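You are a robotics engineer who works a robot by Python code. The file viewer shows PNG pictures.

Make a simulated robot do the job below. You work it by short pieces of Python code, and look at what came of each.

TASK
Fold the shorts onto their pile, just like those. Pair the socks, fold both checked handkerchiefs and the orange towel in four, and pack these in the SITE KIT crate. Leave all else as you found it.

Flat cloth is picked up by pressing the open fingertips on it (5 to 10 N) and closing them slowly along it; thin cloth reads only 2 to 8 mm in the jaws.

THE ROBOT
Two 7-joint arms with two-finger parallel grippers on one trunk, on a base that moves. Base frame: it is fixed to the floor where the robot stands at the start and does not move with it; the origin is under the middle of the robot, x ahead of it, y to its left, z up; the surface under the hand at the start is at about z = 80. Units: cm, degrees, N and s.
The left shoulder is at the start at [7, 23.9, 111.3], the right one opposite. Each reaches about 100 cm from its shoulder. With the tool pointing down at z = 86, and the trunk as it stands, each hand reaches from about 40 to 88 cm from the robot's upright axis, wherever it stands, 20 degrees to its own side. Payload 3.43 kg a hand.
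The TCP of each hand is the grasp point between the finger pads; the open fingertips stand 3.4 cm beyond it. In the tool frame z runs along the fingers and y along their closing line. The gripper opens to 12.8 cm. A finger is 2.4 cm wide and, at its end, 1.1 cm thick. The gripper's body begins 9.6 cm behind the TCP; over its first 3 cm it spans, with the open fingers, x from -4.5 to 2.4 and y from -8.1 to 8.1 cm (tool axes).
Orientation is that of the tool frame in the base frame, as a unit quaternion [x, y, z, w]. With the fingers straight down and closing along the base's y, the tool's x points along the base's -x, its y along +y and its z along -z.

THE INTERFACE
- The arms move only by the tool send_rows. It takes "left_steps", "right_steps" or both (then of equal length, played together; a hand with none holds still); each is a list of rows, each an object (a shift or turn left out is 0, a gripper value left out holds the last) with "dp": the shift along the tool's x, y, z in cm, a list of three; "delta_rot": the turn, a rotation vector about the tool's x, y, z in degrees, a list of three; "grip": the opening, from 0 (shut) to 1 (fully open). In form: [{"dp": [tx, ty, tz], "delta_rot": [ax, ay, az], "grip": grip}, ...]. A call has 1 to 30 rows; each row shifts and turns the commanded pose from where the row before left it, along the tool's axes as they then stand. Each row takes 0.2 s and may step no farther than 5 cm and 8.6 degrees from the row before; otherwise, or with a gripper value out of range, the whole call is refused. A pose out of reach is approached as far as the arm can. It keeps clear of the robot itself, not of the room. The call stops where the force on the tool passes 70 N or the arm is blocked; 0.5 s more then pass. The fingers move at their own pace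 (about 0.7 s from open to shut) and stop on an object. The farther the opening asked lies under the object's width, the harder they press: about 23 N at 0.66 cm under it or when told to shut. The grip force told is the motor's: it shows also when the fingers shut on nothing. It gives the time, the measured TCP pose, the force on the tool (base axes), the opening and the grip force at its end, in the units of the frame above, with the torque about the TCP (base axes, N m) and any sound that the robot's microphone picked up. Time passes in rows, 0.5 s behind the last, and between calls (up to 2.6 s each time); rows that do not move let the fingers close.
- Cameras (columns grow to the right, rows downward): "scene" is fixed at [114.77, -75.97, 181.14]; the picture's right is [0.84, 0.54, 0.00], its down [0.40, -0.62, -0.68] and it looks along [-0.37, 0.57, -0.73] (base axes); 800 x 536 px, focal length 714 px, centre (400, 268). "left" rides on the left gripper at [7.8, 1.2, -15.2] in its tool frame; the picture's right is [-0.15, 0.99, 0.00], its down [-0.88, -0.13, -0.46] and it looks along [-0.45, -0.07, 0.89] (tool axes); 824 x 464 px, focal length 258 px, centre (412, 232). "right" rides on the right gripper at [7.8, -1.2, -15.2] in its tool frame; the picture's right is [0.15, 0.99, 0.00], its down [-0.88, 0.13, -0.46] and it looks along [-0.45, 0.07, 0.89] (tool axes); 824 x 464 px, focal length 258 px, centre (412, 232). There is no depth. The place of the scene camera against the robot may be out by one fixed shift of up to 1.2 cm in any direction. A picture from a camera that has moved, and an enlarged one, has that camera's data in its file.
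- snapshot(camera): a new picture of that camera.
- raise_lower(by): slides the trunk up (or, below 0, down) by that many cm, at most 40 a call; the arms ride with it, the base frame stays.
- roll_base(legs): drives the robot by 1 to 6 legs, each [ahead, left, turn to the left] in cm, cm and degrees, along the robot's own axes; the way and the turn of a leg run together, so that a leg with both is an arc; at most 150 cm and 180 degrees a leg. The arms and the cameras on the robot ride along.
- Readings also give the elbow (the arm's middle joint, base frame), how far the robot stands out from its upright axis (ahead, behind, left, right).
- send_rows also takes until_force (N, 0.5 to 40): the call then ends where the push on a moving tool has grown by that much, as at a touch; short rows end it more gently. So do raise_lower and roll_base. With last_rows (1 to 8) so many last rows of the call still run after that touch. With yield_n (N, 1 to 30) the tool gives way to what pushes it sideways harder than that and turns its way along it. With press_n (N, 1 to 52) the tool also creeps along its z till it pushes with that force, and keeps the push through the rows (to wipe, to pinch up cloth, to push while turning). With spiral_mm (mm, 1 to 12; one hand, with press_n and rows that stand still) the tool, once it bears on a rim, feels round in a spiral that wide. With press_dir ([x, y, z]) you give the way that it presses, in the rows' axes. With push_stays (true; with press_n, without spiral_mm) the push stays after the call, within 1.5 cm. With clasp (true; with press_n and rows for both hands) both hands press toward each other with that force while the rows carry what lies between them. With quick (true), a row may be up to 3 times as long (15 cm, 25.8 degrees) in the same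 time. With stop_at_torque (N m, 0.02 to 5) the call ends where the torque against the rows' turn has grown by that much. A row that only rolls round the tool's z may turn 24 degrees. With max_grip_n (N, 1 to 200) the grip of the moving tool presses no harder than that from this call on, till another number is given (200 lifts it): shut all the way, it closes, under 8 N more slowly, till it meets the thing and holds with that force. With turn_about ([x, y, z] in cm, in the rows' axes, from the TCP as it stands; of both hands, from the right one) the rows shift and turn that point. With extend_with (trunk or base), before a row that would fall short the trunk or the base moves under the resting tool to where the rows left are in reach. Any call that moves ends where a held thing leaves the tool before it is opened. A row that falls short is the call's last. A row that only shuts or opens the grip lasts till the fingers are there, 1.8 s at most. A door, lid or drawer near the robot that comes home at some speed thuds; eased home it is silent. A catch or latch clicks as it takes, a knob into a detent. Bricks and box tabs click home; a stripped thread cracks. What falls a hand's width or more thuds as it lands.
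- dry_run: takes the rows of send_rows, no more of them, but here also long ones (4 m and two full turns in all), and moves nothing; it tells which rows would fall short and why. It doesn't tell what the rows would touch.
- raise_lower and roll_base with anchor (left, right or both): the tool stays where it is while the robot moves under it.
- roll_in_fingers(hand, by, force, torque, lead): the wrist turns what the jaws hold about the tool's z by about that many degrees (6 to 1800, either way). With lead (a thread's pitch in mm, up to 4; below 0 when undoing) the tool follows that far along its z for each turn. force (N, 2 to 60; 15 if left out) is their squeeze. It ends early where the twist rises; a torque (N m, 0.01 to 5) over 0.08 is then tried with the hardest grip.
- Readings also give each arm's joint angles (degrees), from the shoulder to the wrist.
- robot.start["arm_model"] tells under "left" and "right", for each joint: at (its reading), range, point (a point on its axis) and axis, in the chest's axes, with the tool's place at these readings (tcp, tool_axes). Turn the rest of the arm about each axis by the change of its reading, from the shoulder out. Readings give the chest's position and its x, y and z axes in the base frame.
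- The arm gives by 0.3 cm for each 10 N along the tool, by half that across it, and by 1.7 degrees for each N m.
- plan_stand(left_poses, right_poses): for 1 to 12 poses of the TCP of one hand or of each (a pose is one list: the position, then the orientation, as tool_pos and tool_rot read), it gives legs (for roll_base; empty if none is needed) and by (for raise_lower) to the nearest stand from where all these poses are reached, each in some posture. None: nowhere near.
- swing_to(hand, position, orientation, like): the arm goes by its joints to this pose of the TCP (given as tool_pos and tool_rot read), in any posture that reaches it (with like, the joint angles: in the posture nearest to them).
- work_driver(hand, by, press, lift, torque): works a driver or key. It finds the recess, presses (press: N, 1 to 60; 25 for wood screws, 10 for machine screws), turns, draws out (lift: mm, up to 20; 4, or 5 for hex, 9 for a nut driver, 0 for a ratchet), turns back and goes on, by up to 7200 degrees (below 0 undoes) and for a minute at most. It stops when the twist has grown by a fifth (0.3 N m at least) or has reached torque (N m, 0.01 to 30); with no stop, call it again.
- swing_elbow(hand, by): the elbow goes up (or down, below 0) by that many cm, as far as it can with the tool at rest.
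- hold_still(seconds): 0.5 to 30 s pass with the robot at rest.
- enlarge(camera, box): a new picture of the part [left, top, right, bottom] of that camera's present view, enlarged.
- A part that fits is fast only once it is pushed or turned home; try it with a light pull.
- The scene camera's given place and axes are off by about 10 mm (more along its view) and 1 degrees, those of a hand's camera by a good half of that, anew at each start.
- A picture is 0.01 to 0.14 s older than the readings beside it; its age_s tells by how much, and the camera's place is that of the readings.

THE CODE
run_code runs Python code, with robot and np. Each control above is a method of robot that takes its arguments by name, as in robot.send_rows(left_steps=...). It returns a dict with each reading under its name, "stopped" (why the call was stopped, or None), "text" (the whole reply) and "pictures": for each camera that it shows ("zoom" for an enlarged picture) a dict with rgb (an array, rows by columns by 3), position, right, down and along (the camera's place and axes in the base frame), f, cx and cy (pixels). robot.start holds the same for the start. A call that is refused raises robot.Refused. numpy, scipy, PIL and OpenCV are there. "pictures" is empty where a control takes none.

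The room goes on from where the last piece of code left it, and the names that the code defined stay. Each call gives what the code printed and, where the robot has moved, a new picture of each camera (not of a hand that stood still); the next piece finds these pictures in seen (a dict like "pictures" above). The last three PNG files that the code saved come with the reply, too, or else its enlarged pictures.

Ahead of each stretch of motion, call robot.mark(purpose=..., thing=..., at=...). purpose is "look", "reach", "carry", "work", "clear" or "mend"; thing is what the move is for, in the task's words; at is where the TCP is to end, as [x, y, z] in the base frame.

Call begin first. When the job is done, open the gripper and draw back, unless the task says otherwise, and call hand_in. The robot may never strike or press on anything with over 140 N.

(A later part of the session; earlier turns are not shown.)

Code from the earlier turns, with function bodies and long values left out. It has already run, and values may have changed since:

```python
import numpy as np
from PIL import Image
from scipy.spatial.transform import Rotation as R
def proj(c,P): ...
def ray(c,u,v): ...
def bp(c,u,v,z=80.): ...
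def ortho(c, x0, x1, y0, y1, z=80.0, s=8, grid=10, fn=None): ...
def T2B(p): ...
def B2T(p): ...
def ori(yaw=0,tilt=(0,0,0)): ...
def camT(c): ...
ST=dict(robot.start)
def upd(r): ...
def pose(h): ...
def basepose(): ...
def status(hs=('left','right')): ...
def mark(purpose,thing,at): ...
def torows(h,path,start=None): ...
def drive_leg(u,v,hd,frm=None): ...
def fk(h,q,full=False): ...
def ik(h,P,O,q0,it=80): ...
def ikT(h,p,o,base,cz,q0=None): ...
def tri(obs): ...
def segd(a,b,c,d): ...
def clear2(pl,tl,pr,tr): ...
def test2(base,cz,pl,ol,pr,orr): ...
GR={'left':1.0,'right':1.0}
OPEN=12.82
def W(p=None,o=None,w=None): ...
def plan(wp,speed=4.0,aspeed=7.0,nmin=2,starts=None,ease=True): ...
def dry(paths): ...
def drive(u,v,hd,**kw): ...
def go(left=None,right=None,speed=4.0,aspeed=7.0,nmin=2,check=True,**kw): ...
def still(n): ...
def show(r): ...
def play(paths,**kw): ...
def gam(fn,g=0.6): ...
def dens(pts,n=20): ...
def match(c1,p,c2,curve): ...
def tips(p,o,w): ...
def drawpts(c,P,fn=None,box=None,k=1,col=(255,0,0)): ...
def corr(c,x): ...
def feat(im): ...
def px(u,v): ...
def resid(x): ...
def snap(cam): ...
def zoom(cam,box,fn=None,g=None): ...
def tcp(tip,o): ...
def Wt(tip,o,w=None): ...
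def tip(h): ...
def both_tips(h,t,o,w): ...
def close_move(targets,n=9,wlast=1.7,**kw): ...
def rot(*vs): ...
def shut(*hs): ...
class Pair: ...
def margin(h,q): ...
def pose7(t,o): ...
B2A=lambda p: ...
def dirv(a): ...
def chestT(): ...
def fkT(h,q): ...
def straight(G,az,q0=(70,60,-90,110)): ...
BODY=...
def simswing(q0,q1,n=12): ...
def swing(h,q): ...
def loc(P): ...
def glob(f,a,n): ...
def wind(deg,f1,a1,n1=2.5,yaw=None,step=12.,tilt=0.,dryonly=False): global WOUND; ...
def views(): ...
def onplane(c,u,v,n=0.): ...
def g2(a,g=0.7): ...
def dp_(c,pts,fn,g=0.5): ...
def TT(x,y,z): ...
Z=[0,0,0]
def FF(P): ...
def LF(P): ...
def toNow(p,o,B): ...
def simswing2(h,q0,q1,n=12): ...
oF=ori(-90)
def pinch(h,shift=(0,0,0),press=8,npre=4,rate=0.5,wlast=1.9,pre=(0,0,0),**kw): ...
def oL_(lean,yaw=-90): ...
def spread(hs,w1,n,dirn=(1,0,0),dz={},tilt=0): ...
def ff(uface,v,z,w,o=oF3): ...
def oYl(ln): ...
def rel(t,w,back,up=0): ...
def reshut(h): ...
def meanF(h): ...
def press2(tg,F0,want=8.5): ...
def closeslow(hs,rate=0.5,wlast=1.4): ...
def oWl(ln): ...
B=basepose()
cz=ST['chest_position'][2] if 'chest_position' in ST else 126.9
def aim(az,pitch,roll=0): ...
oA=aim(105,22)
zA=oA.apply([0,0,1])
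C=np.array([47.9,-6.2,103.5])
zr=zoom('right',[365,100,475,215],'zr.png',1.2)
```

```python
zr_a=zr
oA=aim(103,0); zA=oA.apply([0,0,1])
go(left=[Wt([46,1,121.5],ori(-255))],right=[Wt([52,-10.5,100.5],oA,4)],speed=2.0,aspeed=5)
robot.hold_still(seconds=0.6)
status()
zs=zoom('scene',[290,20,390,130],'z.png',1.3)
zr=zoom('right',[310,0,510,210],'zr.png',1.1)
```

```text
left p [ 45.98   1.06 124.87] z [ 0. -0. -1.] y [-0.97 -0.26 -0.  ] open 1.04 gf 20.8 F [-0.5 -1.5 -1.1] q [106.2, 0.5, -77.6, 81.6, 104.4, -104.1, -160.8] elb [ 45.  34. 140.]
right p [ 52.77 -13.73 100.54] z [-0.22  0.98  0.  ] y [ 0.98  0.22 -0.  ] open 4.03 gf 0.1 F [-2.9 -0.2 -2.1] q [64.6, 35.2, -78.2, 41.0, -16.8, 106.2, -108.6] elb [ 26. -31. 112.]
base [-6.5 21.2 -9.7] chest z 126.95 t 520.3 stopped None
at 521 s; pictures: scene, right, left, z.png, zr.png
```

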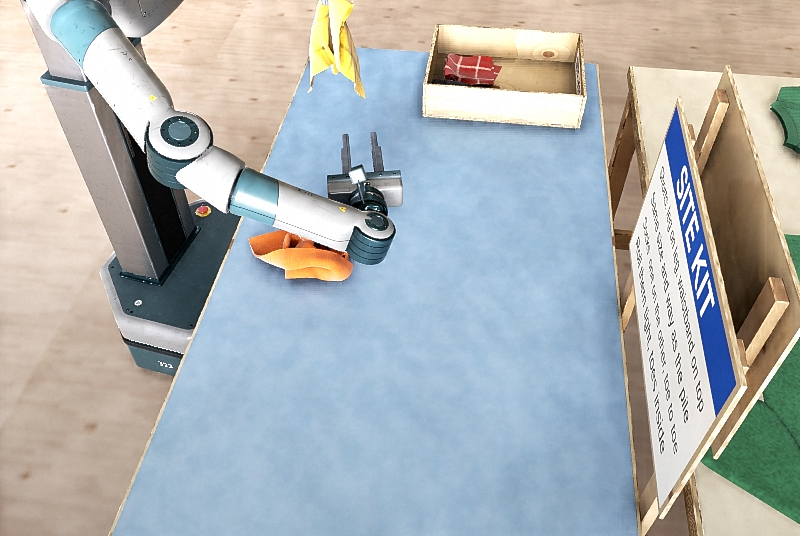

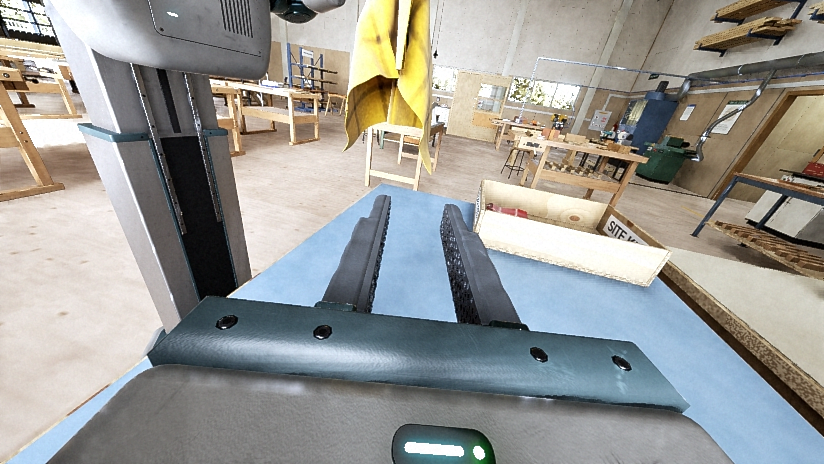

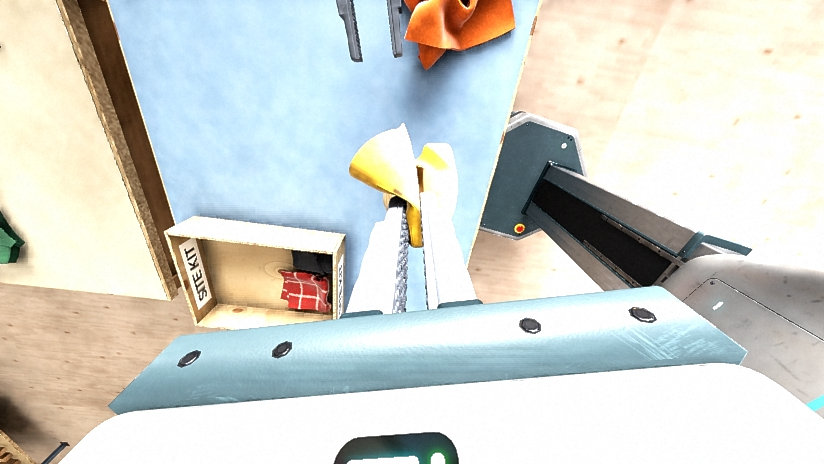

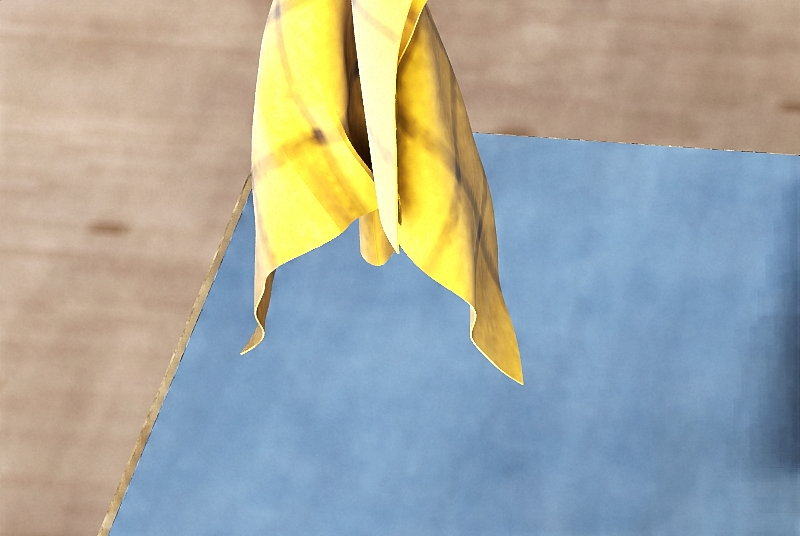

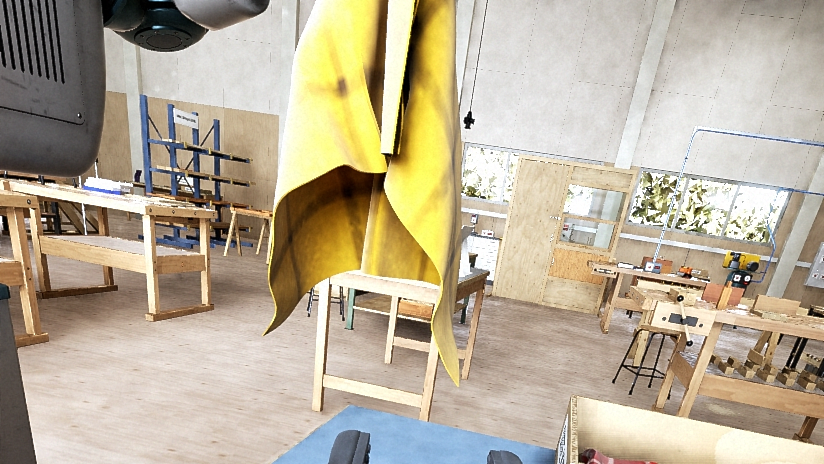

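```python
def shifted(c,d): c=dict(c); c['position']=c['position']+np.asarray(d,float); return c
za=shifted(zr_a,[-0.03,0.11,8.48])
print('far ',tri([(zs,523,384),(zr,458,386),(za,493,447)]))
print('near',tri([(zs,241,354),(zr,263,336),(za,220,349)]))
print('far side edge',tri([(zs,473,308),(zr,440,290),(za,470,382)]))
print('A corner',tri([(zs,398,254),(za,403,322)]))
```

```text
far  (array([ 51.12,   2.83, 100.37]), [0.13, 0.05, 0.09])
near (array([ 39.14,   2.75, 100.98]), [0.07, 0.04, 0.07])
far side edge (array([ 49.72,   0.25, 105.51]), [0.15, 0.04, 0.12])
A corner (array([ 47.86,  -4.63, 110.96]), [0.07, 0.07])
at 521 s; pictures: none, as the robot has not moved
```

```python
oA=aim(92,-12); zA=oA.apply([0,0,1])
C=np.array([50.75,4.0,101.7])
mark('mend','yellow checked handkerchief',tcp(C,oA))
go(right=[Wt(C-zA*6,oA,4),Wt(C,oA,3.6)],speed=1.6,aspeed=4)
zr=zoom('right',[340,120,500,260],'zr0.png',1.1)
close_move({'right':(None,None)},n=3,wlast=1.3)
status()
zs=zoom('scene',[300,30,410,140],'z.png',1.3)
zr=zoom('right',[340,120,500,260],'zr.png',1.1)
```

```text
left p [ 45.97   1.05 124.86] z [ 0. -0. -1.] y [-0.97 -0.26 -0.  ] open 1.04 gf 20.5 F [-0.6 -1.8 -1.1] q [106.3, 0.5, -77.6, 81.4, 104.4, -104.2, -160.9] elb [ 45.  34. 140.]
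right p [ 50.79   0.7  100.95] z [-0.04  0.98  0.21] y [ 1.    0.04 -0.  ] open 0.18 gf 23.0 F [-3.3 -0.8 -2.5] q [53.3, 39.2, -73.8, 73.9, -7.0, 72.6, -110.5] elb [ 21. -33. 107.]
base [-6.5 21.2 -9.7] chest z 126.86 t 530.5 stopped None
at 531 s; pictures: scene, right, zr0.png, z.png, zr.png
```

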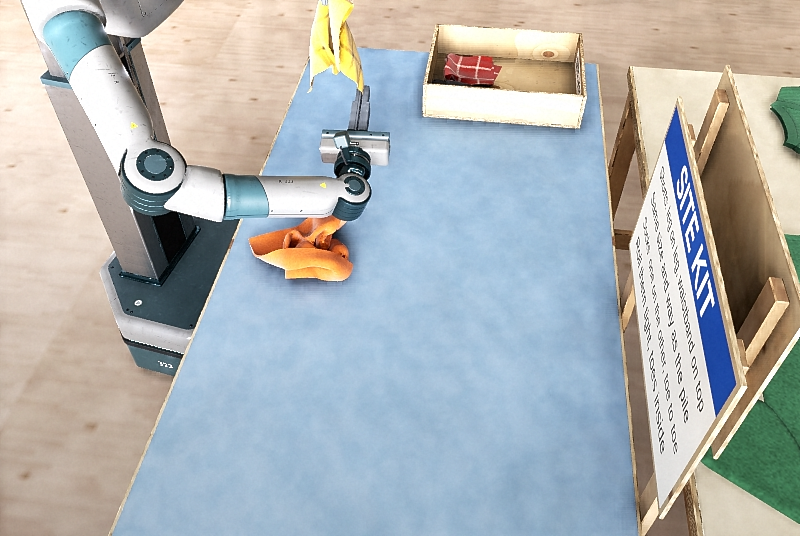

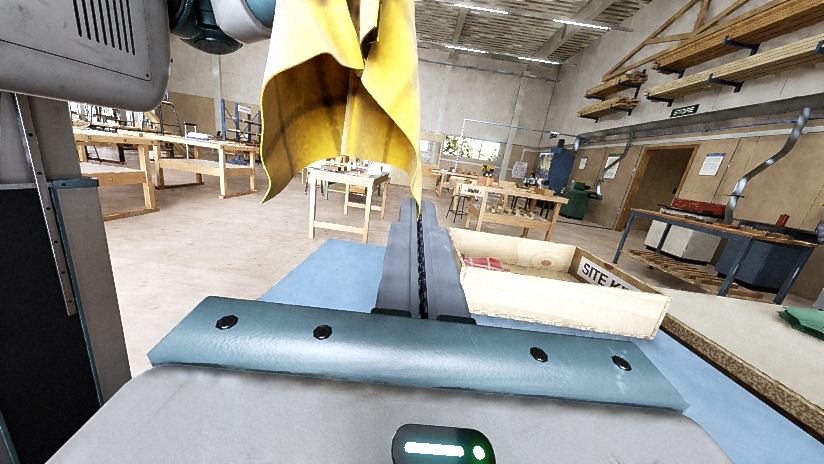

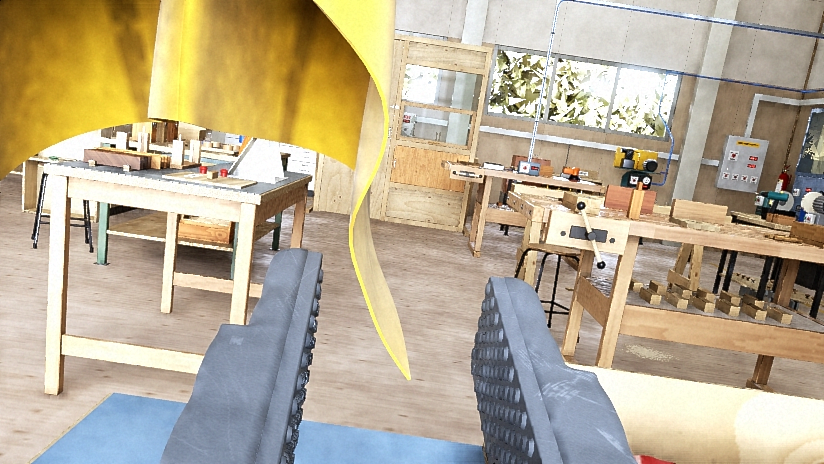

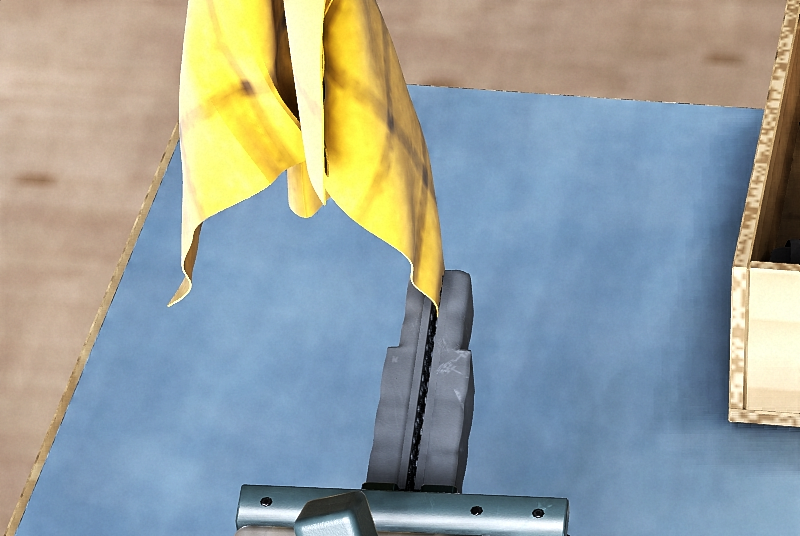

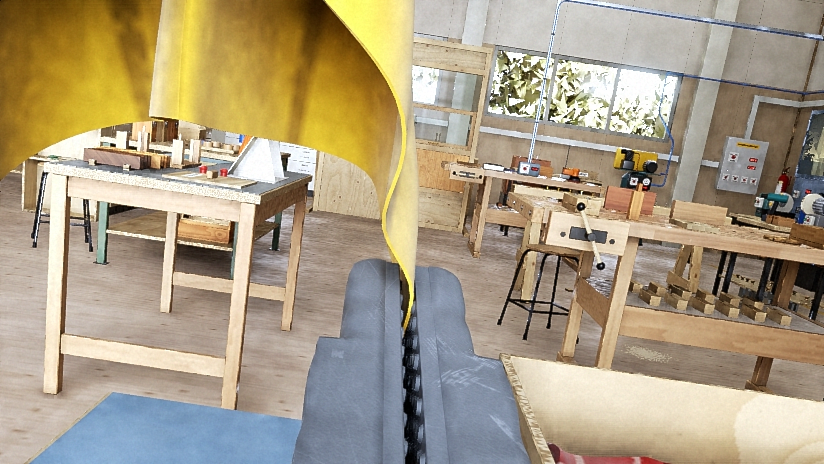

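```python
mark('mend','yellow checked handkerchief',[50,-4,125])
go(left=[Wt([47,9,119],ori(-240)),Wt([49,14,113],ori(-215)),Wt([50,13,107],ori(-190))],
   right=[Wt([50.5,-1,104],aim(90,20)),Wt([50,-4,112],aim(90,55)),Wt([50,-3,121.5],aim(90,82))],speed=2.2,aspeed=6)
status()
GR['left']=1.04/OPEN
r=upd(robot.send_rows(left_steps=[{'dp':Z,'grip':3/OPEN},{'dp':Z,'grip':5/OPEN},{'dp':Z}])); GR['left']=5/OPEN; show(r)
oB=aim(-90,10,180)
go(left=[Wt([50,19,107],rot((-15,0,0))*ori(-165),5),Wt([50,21,102],rot((-45,0,0))*ori(-125),4.5),Wt([50,16,96],oB,4)],speed=2.5,aspeed=7)
robot.hold_still(seconds=0.6)
status()
zs=zoom('scene',[280,0,440,190],'z.png',1.3)
```

```text
left p [ 50.13  12.92 110.6 ] z [-0.   -0.01 -1.  ] y [-0.17 -0.99  0.01] open 1.04 gf 21.9 F [ 0.1 -3.   3.7] q [97.1, 18.4, -87.7, 99.7, 97.5, -92.7, -98.4] elb [ 47.  47. 132.]
right p [ 49.95  -3.33 124.78] z [-0.    0.13 -0.99] y [ 1.  0. -0.] open 0.18 gf 23.0 F [-0.7  3.1 -4.5] q [122.1, 33.3, -104.9, 94.7, -58.6, 85.9, -41.5] elb [ 25. -29. 146.]
base [-6.5 21.2 -9.7] chest z 126.79 t 534.5 stopped None
left p [50.05 19.67 96.48] z [-0.   -0.98 -0.18] y [ 1.   -0.    0.01] open 4.07 gf 0.0 F [-2.1 -9.9 -4.4] q [40.4, 49.3, -62.1, 105.7, 133.9, -31.2, -80.8] elb [ 30.  70. 105.]
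right p [ 49.99  -3.32 124.91] z [ 0.    0.13 -0.99] y [1. 0. 0.] open 0.18 gf 22.9 F [-1.   0.2 -0.4] q [122.1, 33.4, -104.7, 94.5, -58.5, 86.0, -41.7] elb [ 25. -30. 146.]
base [-6.5 21.2 -9.7] chest z 126.78 t 541.3 stopped None
at 542 s; pictures: scene, right, left, z.png
```

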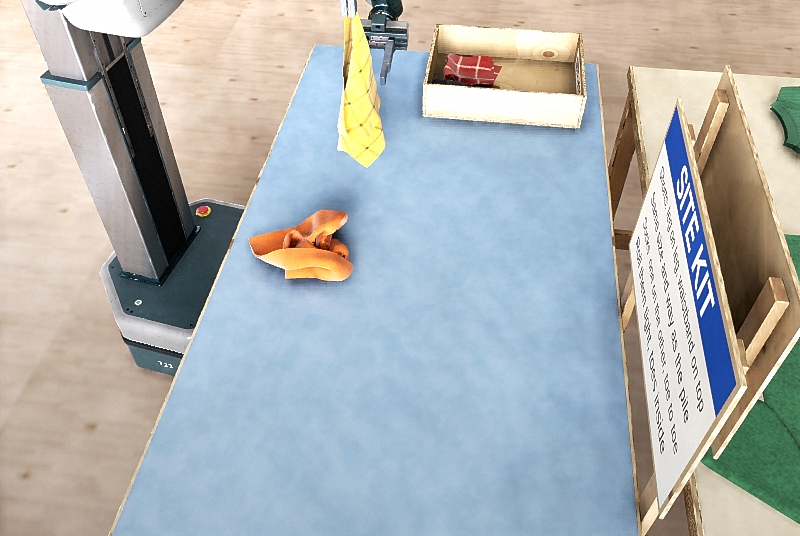

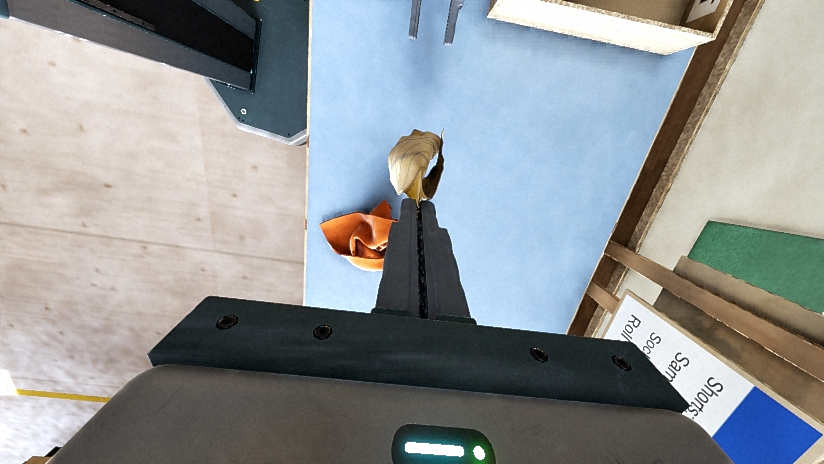

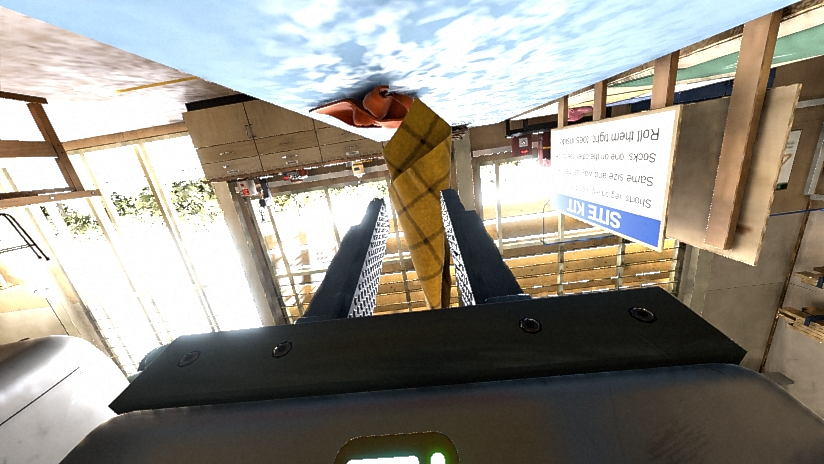

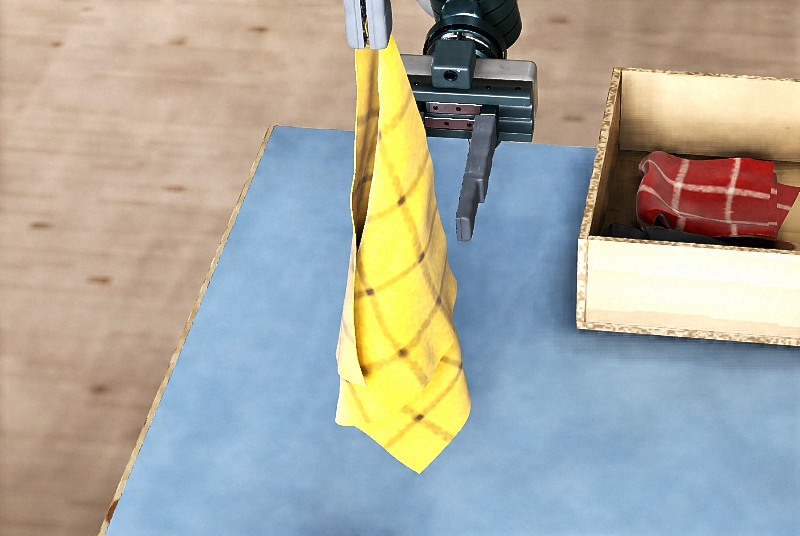

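```python
zs=zoom('scene',[315,85,405,175],'z.png',1.8)
zr=zoom('right',[360,115,480,215],'zr.png',1.0)
zl=zoom('left',[340,85,500,315],'zl.png',0.7)
```

```text
at 543 s; pictures: z.png, zr.png, zl.png
```

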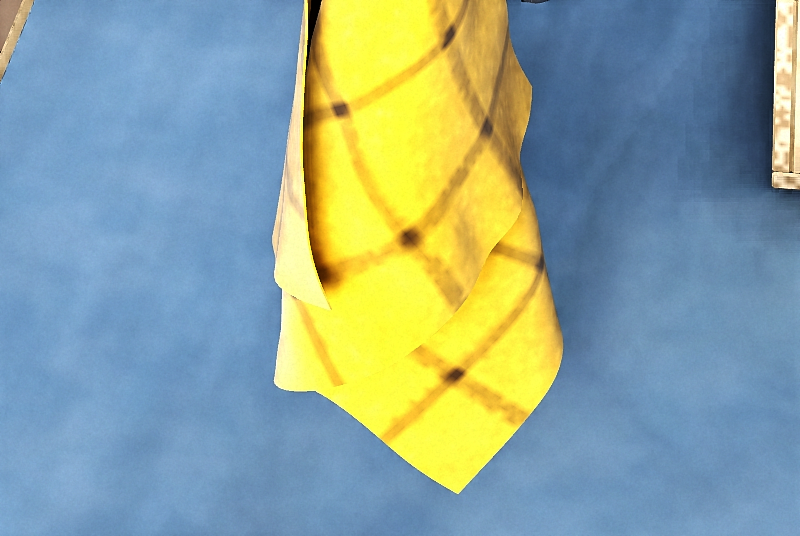

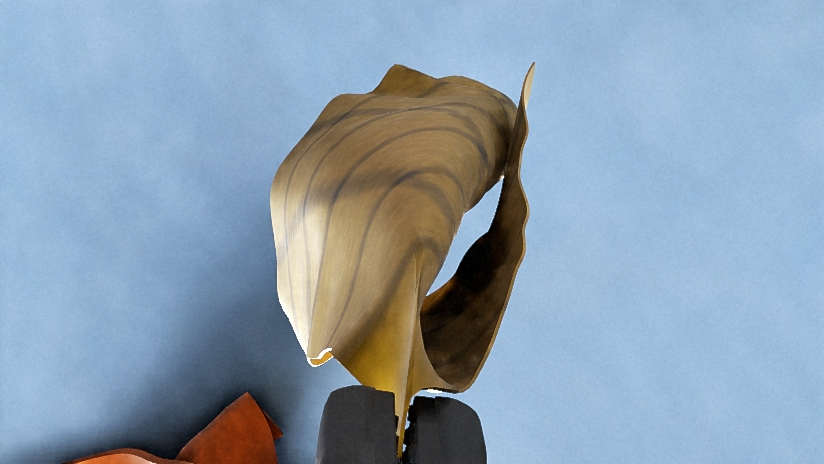

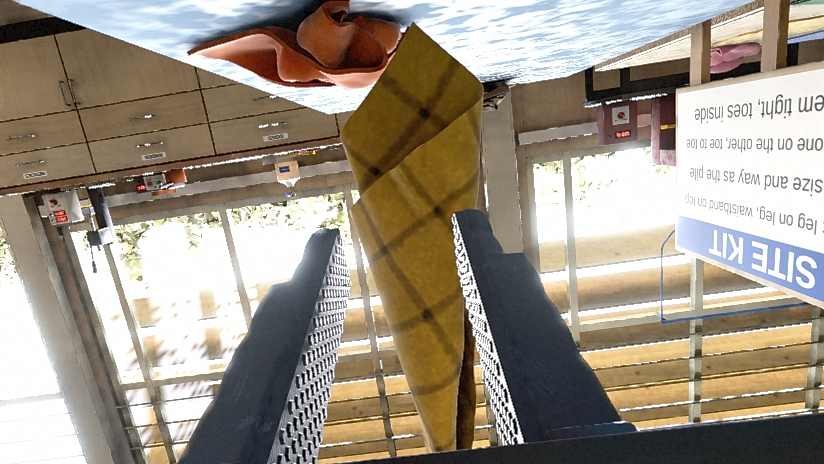

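```python
print('c1',tri([(zs,531,88),(zr,533,62)]))
print('c2',tri([(zs,330,308),(zr,331,350)]), tri([(zs,330,308),(zl,352,205)]))
print('bottom',tri([(zs,458,493),(zl,413,22)]))
c1=tri([(zs,531,88),(zr,533,62)])[0]
a=ortho(zr,40,60,-10,10,c1[2],30,2); Image.fromarray(g2(a,0.8)).save('o.png')
zs2=zoom('scene',[325,10,415,120],'z.png',1.8)
print(proj(zl,c1)[0])
```

```text
c1 (array([54.19,  4.74, 99.19]), [0.05, 0.05])
c2 (array([48.88, -5.95, 97.34]), [0.03, 0.03]) (array([47.12, -2.32, 95.25]), [1.13, 1.13])
bottom (array([51.95, -0.13, 85.06]), [0.12, 0.12])
[480.0999587  256.08606734]
at 543 s; pictures: o.png, z.png
```

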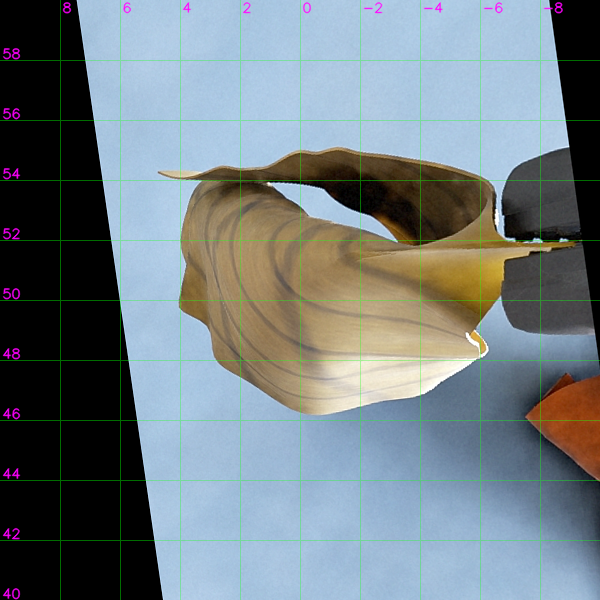

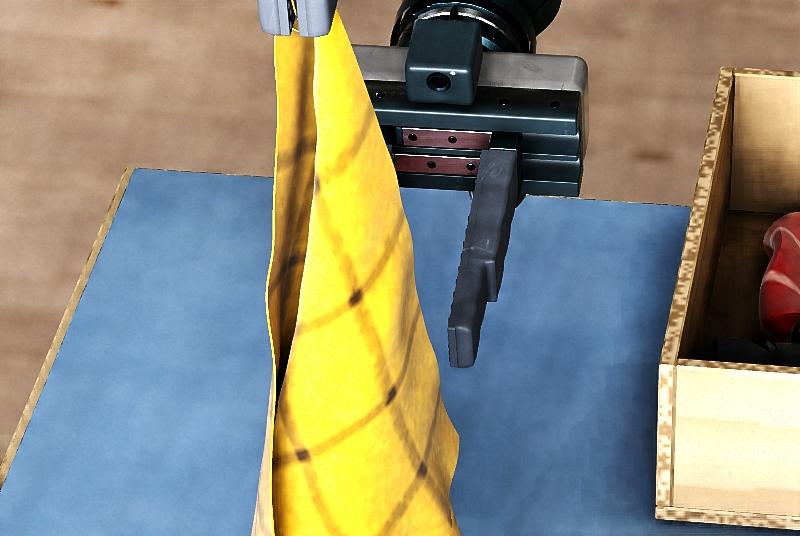

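```python
oB=aim(-90,8,180)
mark('mend','yellow checked handkerchief',[55.6,5.5,100])
go(left=[Wt([54.9,9,100.3],oB,2.8),Wt([54.95,3.9,99.7],oB,2.8),Wt([55.9,2.4,99.6],oB,2.8)],speed=1.3,aspeed=4)
status()
zs=zoom('scene',[335,40,425,130],'z.png',1.8)
zr=zoom('right',[370,85,500,205],'zr.png',0.9)
zl=zoom('left',[340,140,500,290],'zl.png',0.6)
```

```text
left p [ 55.94   5.57 100.03] z [-0.   -0.99 -0.14] y [ 1. -0. -0.] open 2.84 gf 0.0 F [ -2.5 -10.   -4.2] q [52.6, 32.0, -68.7, 93.2, 128.8, -26.9, -71.5] elb [ 39.  58. 105.]
right p [ 49.98  -3.39 124.9 ] z [-0.    0.13 -0.99] y [ 1.  0. -0.] open 0.18 gf 23.3 F [-0.8  0.2 -0.7] q [122.1, 33.4, -104.7, 94.6, -58.5, 86.0, -41.7] elb [ 25. -30. 146.]
base [-6.5 21.2 -9.7] chest z 126.76 t 546.3 stopped None
at 547 s; pictures: scene, left, z.png, zr.png, zl.png
```

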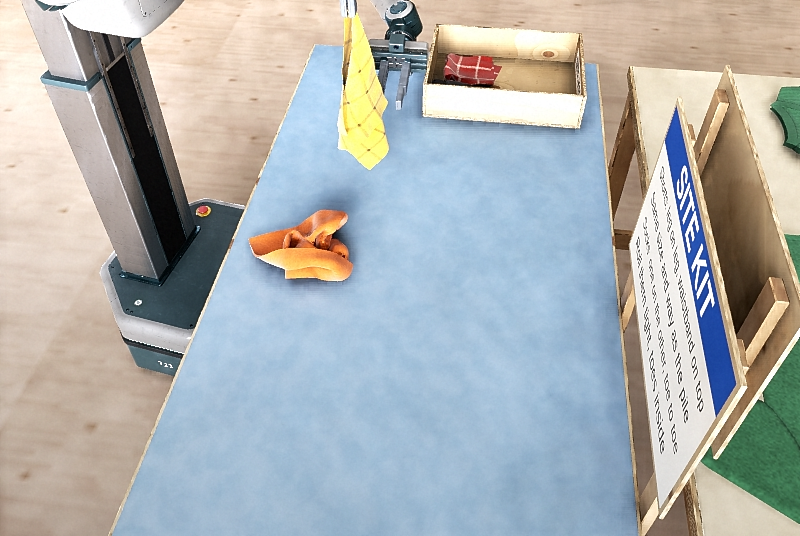

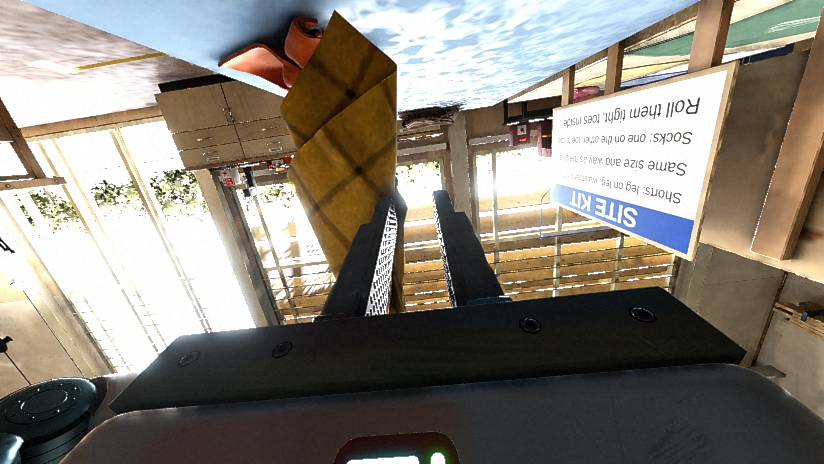

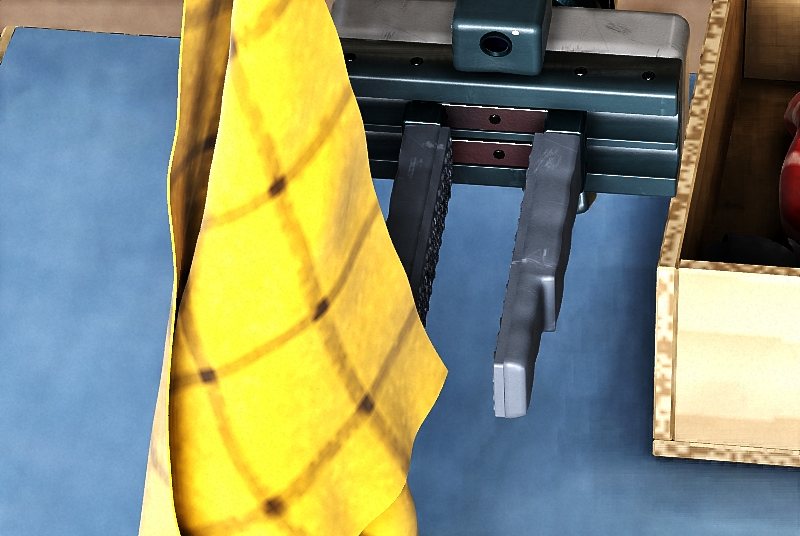

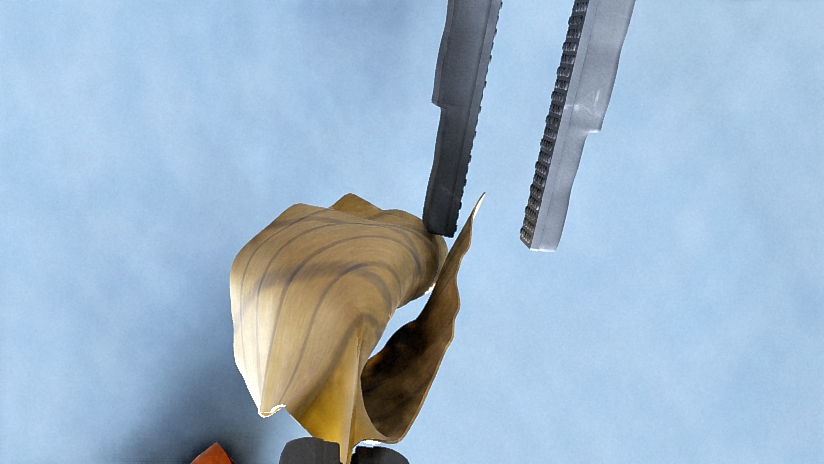

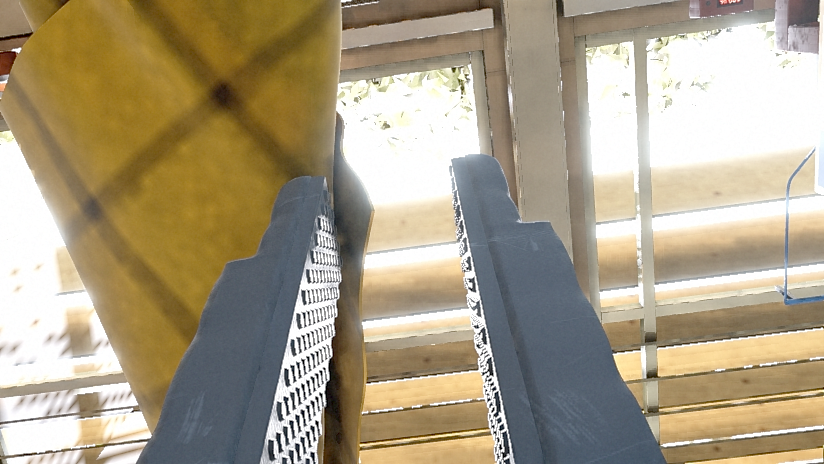

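```python
close_move({'left':(tcp([55.2,1.9,99.5],oB),oB)},n=3,wlast=1.3)
status(['left'])
mark('mend','yellow checked handkerchief',[52,24,116])
go(left=[Wt([55.5,6,101],aim(-90,15,180)),Wt([55,15,106],aim(-90,45,180)),Wt([54,22,112],aim(-90,80,180))],
   right=[Wt([50.5,-2.9,121],aim(90,80)),Wt([52,-2.5,118],aim(90,72)),Wt([54,-1.5,112],aim(90,65))],speed=2.0,aspeed=6)
robot.hold_still(seconds=0.6)
status()
zs=zoom('scene',[300,0,460,190],'z.png',1.5)
zr=zoom('right',[300,0,540,280],'zr.png',0.9)
zl=zoom('left',[300,140,540,330],'zl.png',0.9)
```

```text
left p [55.22  5.32 99.94] z [-0.   -0.99 -0.14] y [ 1. -0. -0.] open 0.18 gf 3.8 F [ -2.6 -10.4  -5. ] q [52.6, 32.1, -69.4, 94.3, 127.9, -25.7, -70.5] elb [ 38.  58. 105.]
base [-6.5 21.2 -9.7] chest z 126.76 t 553.4 stopped None
left p [ 53.8   22.6  115.39] z [ 0.01 -0.18 -0.98] y [1.   0.   0.01] open 0.18 gf 3.4 F [-1.  -4.5 -2.5] q [116.4, 33.3, -108.4, 104.4, 112.5, -71.8, -14.6] elb [ 42.  59. 143.]
right p [ 54.06  -2.94 115.05] z [-0.    0.42 -0.91] y [ 1. -0. -0.] open 0.18 gf 23.0 F [-1.4  0.  -1. ] q [107.6, 38.1, -102.4, 91.4, -57.1, 72.0, -51.4] elb [ 26. -33. 137.]
base [-6.5 21.2 -9.7] chest z 126.79 t 557.5 stopped None
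at 559 s; pictures: scene, right, left, z.png, zr.png, zl.png
```

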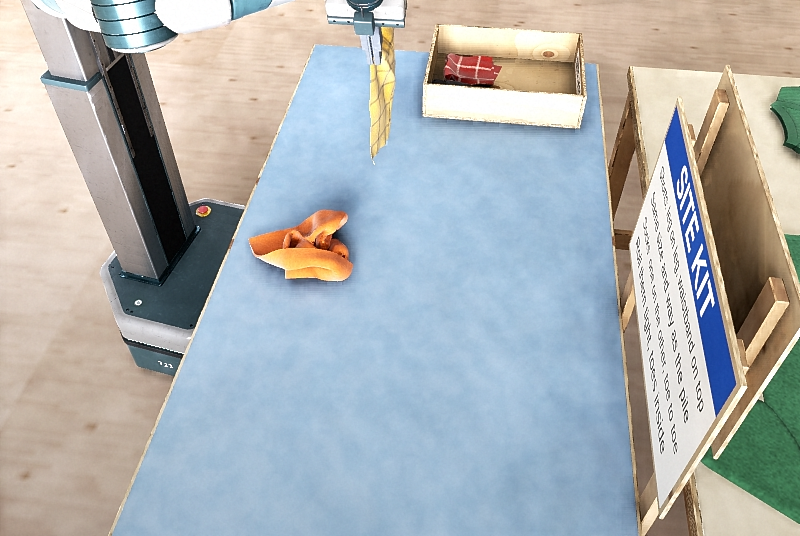

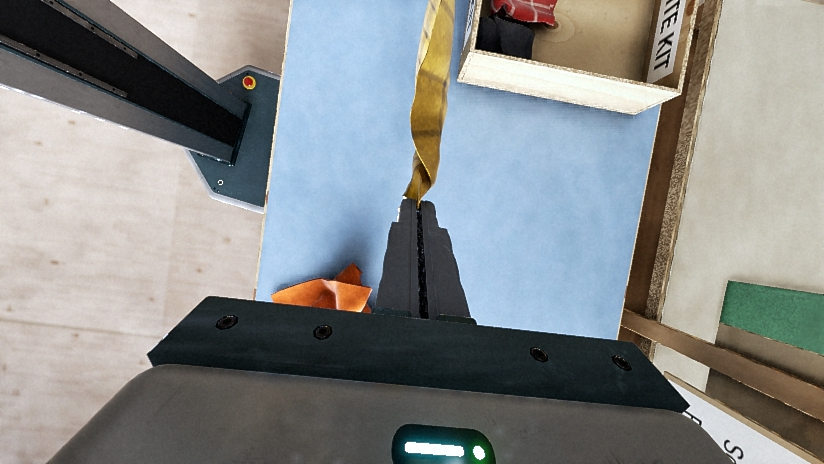

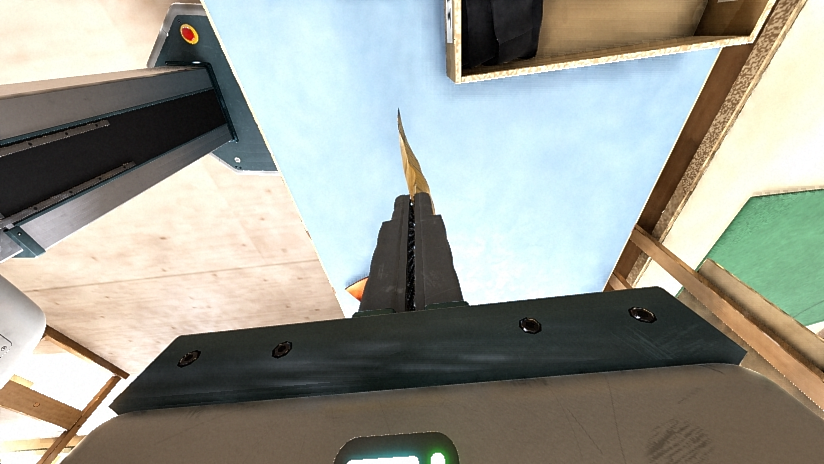

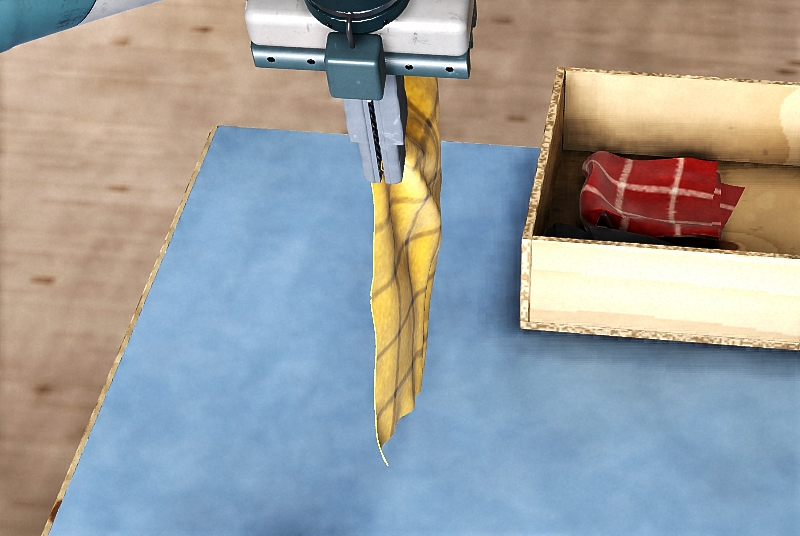

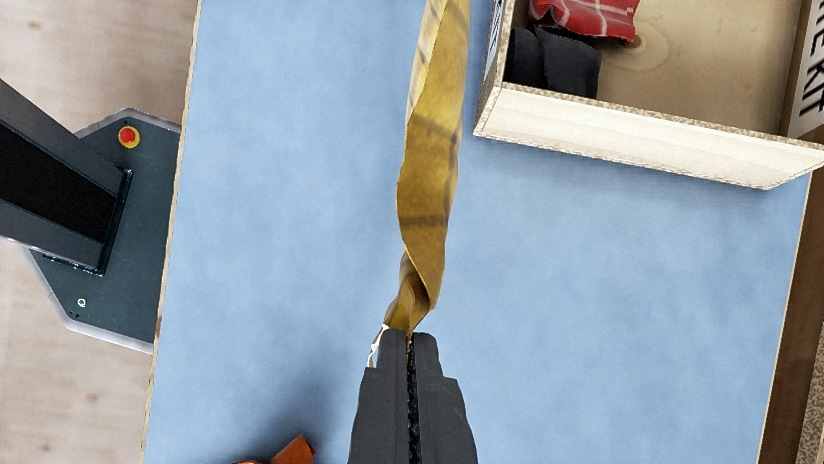

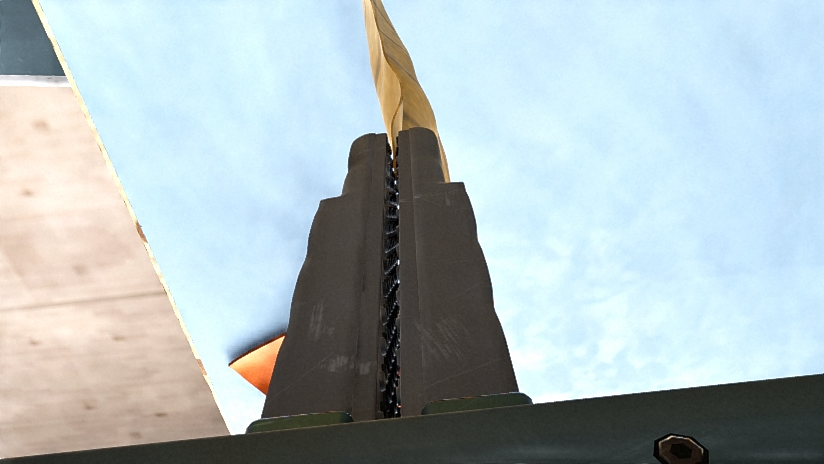

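```python
def oLr(ln,pit): return rot((0,ln,0))*aim(-90,pit,180)
def oRr(ln,pit): return rot((0,ln,0))*aim(90,pit)
arc=[(56.5,28.5,0),(54,25.3,-3),(48.5,21,-5),(43,16,-5),(40,12.3,0),(42.5,11.3,8),(48,8.5,16),(52,4.0,22),(53,1.8,24)]
vL=[21.2,20.6]+[20.4]*7; vR=[-2.6,-3.5]+[-3.7]*7
L=[Wt([u,vl,80.2+h],oLr(ln,88)) for (u,h,ln),vl in zip(arc,vL)]
Rr=[Wt([u,vr,80.2+h],oRr(ln,70)) for (u,h,ln),vr in zip(arc,vR)]
mark('work','yellow checked handkerchief',L[-1][0])
go(left=L,right=Rr,speed=1.9,aspeed=4)
status()
zs=zoom('scene',[300,100,460,215],'z.png',1.5)
cl=snap('left'); cr=snap('right')
a=ortho(cl,36,64,-10,28,80.35,15,2); b=ortho(cr,36,64,-10,28,80.35,15,2)
Image.fromarray(g2(np.hstack([a,b]),1.5)).save('o.png')
```

```text
left p [54.34 20.53 85.08] z [-0.41 -0.03 -0.91] y [ 0.91 -0.   -0.41] open 0.18 gf 3.6 F [-2.4 -4.9 -1.6] q [85.5, 18.3, -115.4, 72.7, 117.2, -73.3, -34.4] elb [ 47.  47. 122.]
right p [54.3  -4.83 84.93] z [-0.38  0.34 -0.86] y [ 0.92  0.   -0.4 ] open 0.18 gf 22.8 F [-1.5  0.9 -0.6] q [81.3, 22.6, -110.6, 58.9, -55.6, 78.7, -68.2] elb [ 34. -24. 119.]
base [-6.5 21.2 -9.7] chest z 126.65 t 564.9 stopped None
at 565 s; pictures: scene, right, left, z.png, o.png
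```

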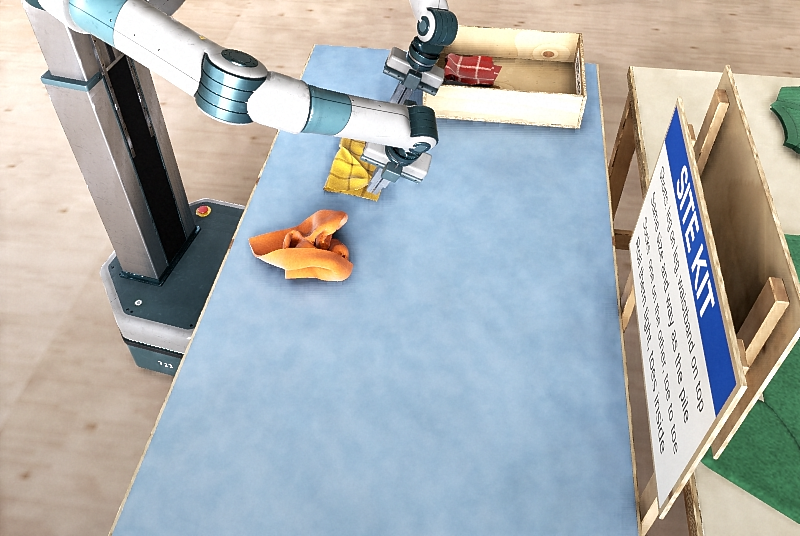

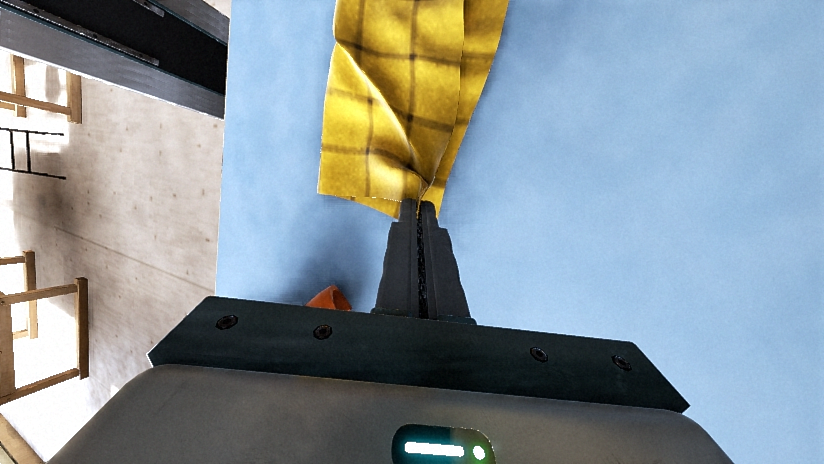

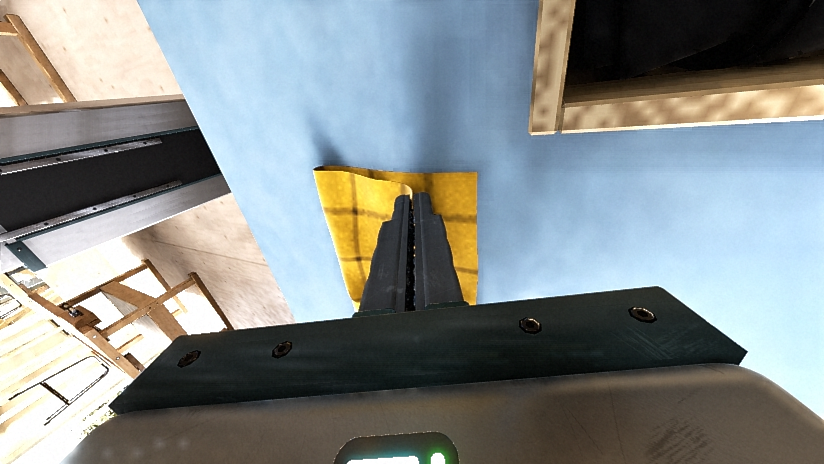

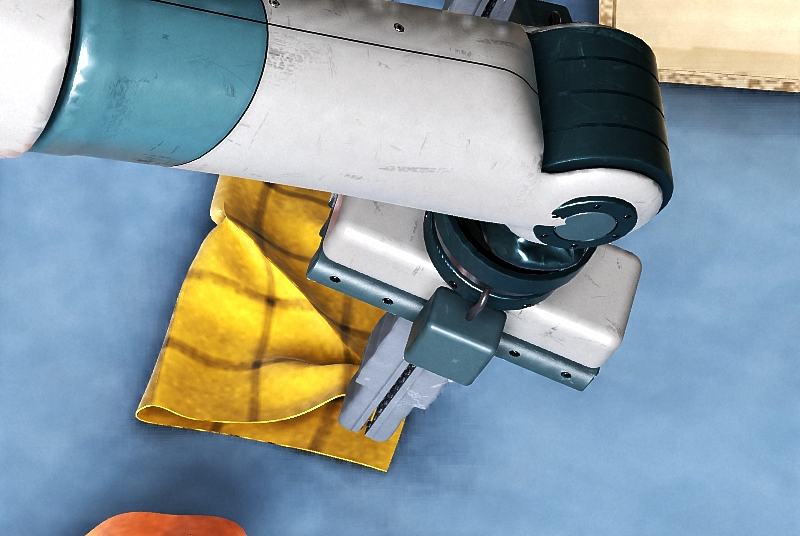

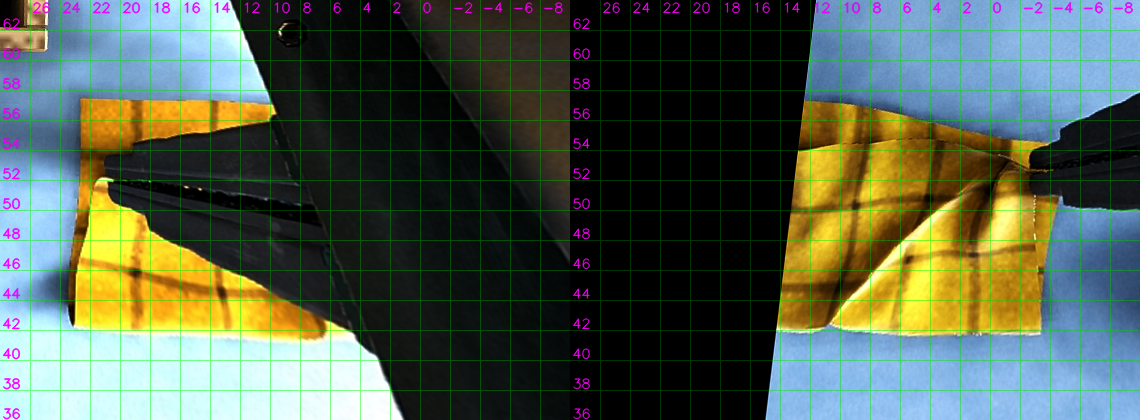

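```python
#      uL   uR   hL   hR  leanL leanR pitchR vL   vR
arc=[(50.5,49.5,6.0,6.0,15,8,68,20.5,-3.9),(44,42,11.5,12.2,3,-8,66,20.7,-4.0),(41,36.5,11.6,11.0,0,-15,65,20.9,-3.6),(45,41,11.3,11.3,8,-18,65,20.9,-3.8),(50.5,47.5,8.3,8.2,16,-22,62,20.8,-4.0),(54.2,51.8,3.9,3.9,22,-25,60,20.7,-4.2),(55.1,53.0,1.7,1.7,24,-25,60,20.7,-4.2)]
L=[Wt([a[0],a[7],80.2+a[2]],oLr(a[4],90)) for a in arc]
Rr=[Wt([a[1],a[8],80.2+a[3]],oRr(a[5],a[6])) for a in arc]
for w_ in Rr: print((w_[0]+w_[1].apply(BODY[:8]))[:,2].min().round(1),end=' ')
mark('mend','yellow checked handkerchief',L[-1][0])
go(left=L,right=Rr,speed=1.9,aspeed=5)
status()
zs=zoom('scene',[300,100,460,215],'z.png',1.5)
cl=snap('left'); cr=snap('right')
a=ortho(cl,36,64,-10,28,80.35,15,2); b=ortho(cr,36,64,-10,28,80.35,15,2)
Image.fromarray(g2(np.hstack([a,b]),1.5)).save('o.png')
```

```text
95.2 101.0 98.4 98.2 93.8 88.6 86.4 left p [56.55 20.66 85.01] z [-0.4  -0.   -0.92] y [ 0.92 -0.   -0.4 ] open 0.18 gf 3.2 F [-2.  -4.9 -2.5] q [84.7, 15.3, -116.3, 65.2, 118.1, -76.1, -38.4] elb [ 47.  45. 122.]
right p [51.83 -5.9  84.53] z [ 0.36  0.5  -0.78] y [ 0.91 -0.    0.42] open 0.18 gf 23.1 F [-2.2 -0.5 -0.9] q [81.4, 46.8, -116.7, 101.6, -98.3, 21.0, -51.2] elb [ 22. -38. 121.]
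base [-6.5 21.2 -9.7] chest z 127.35 t 570.8 stopped None
at 571 s; pictures: scene, right, left, z.png, o.png
```

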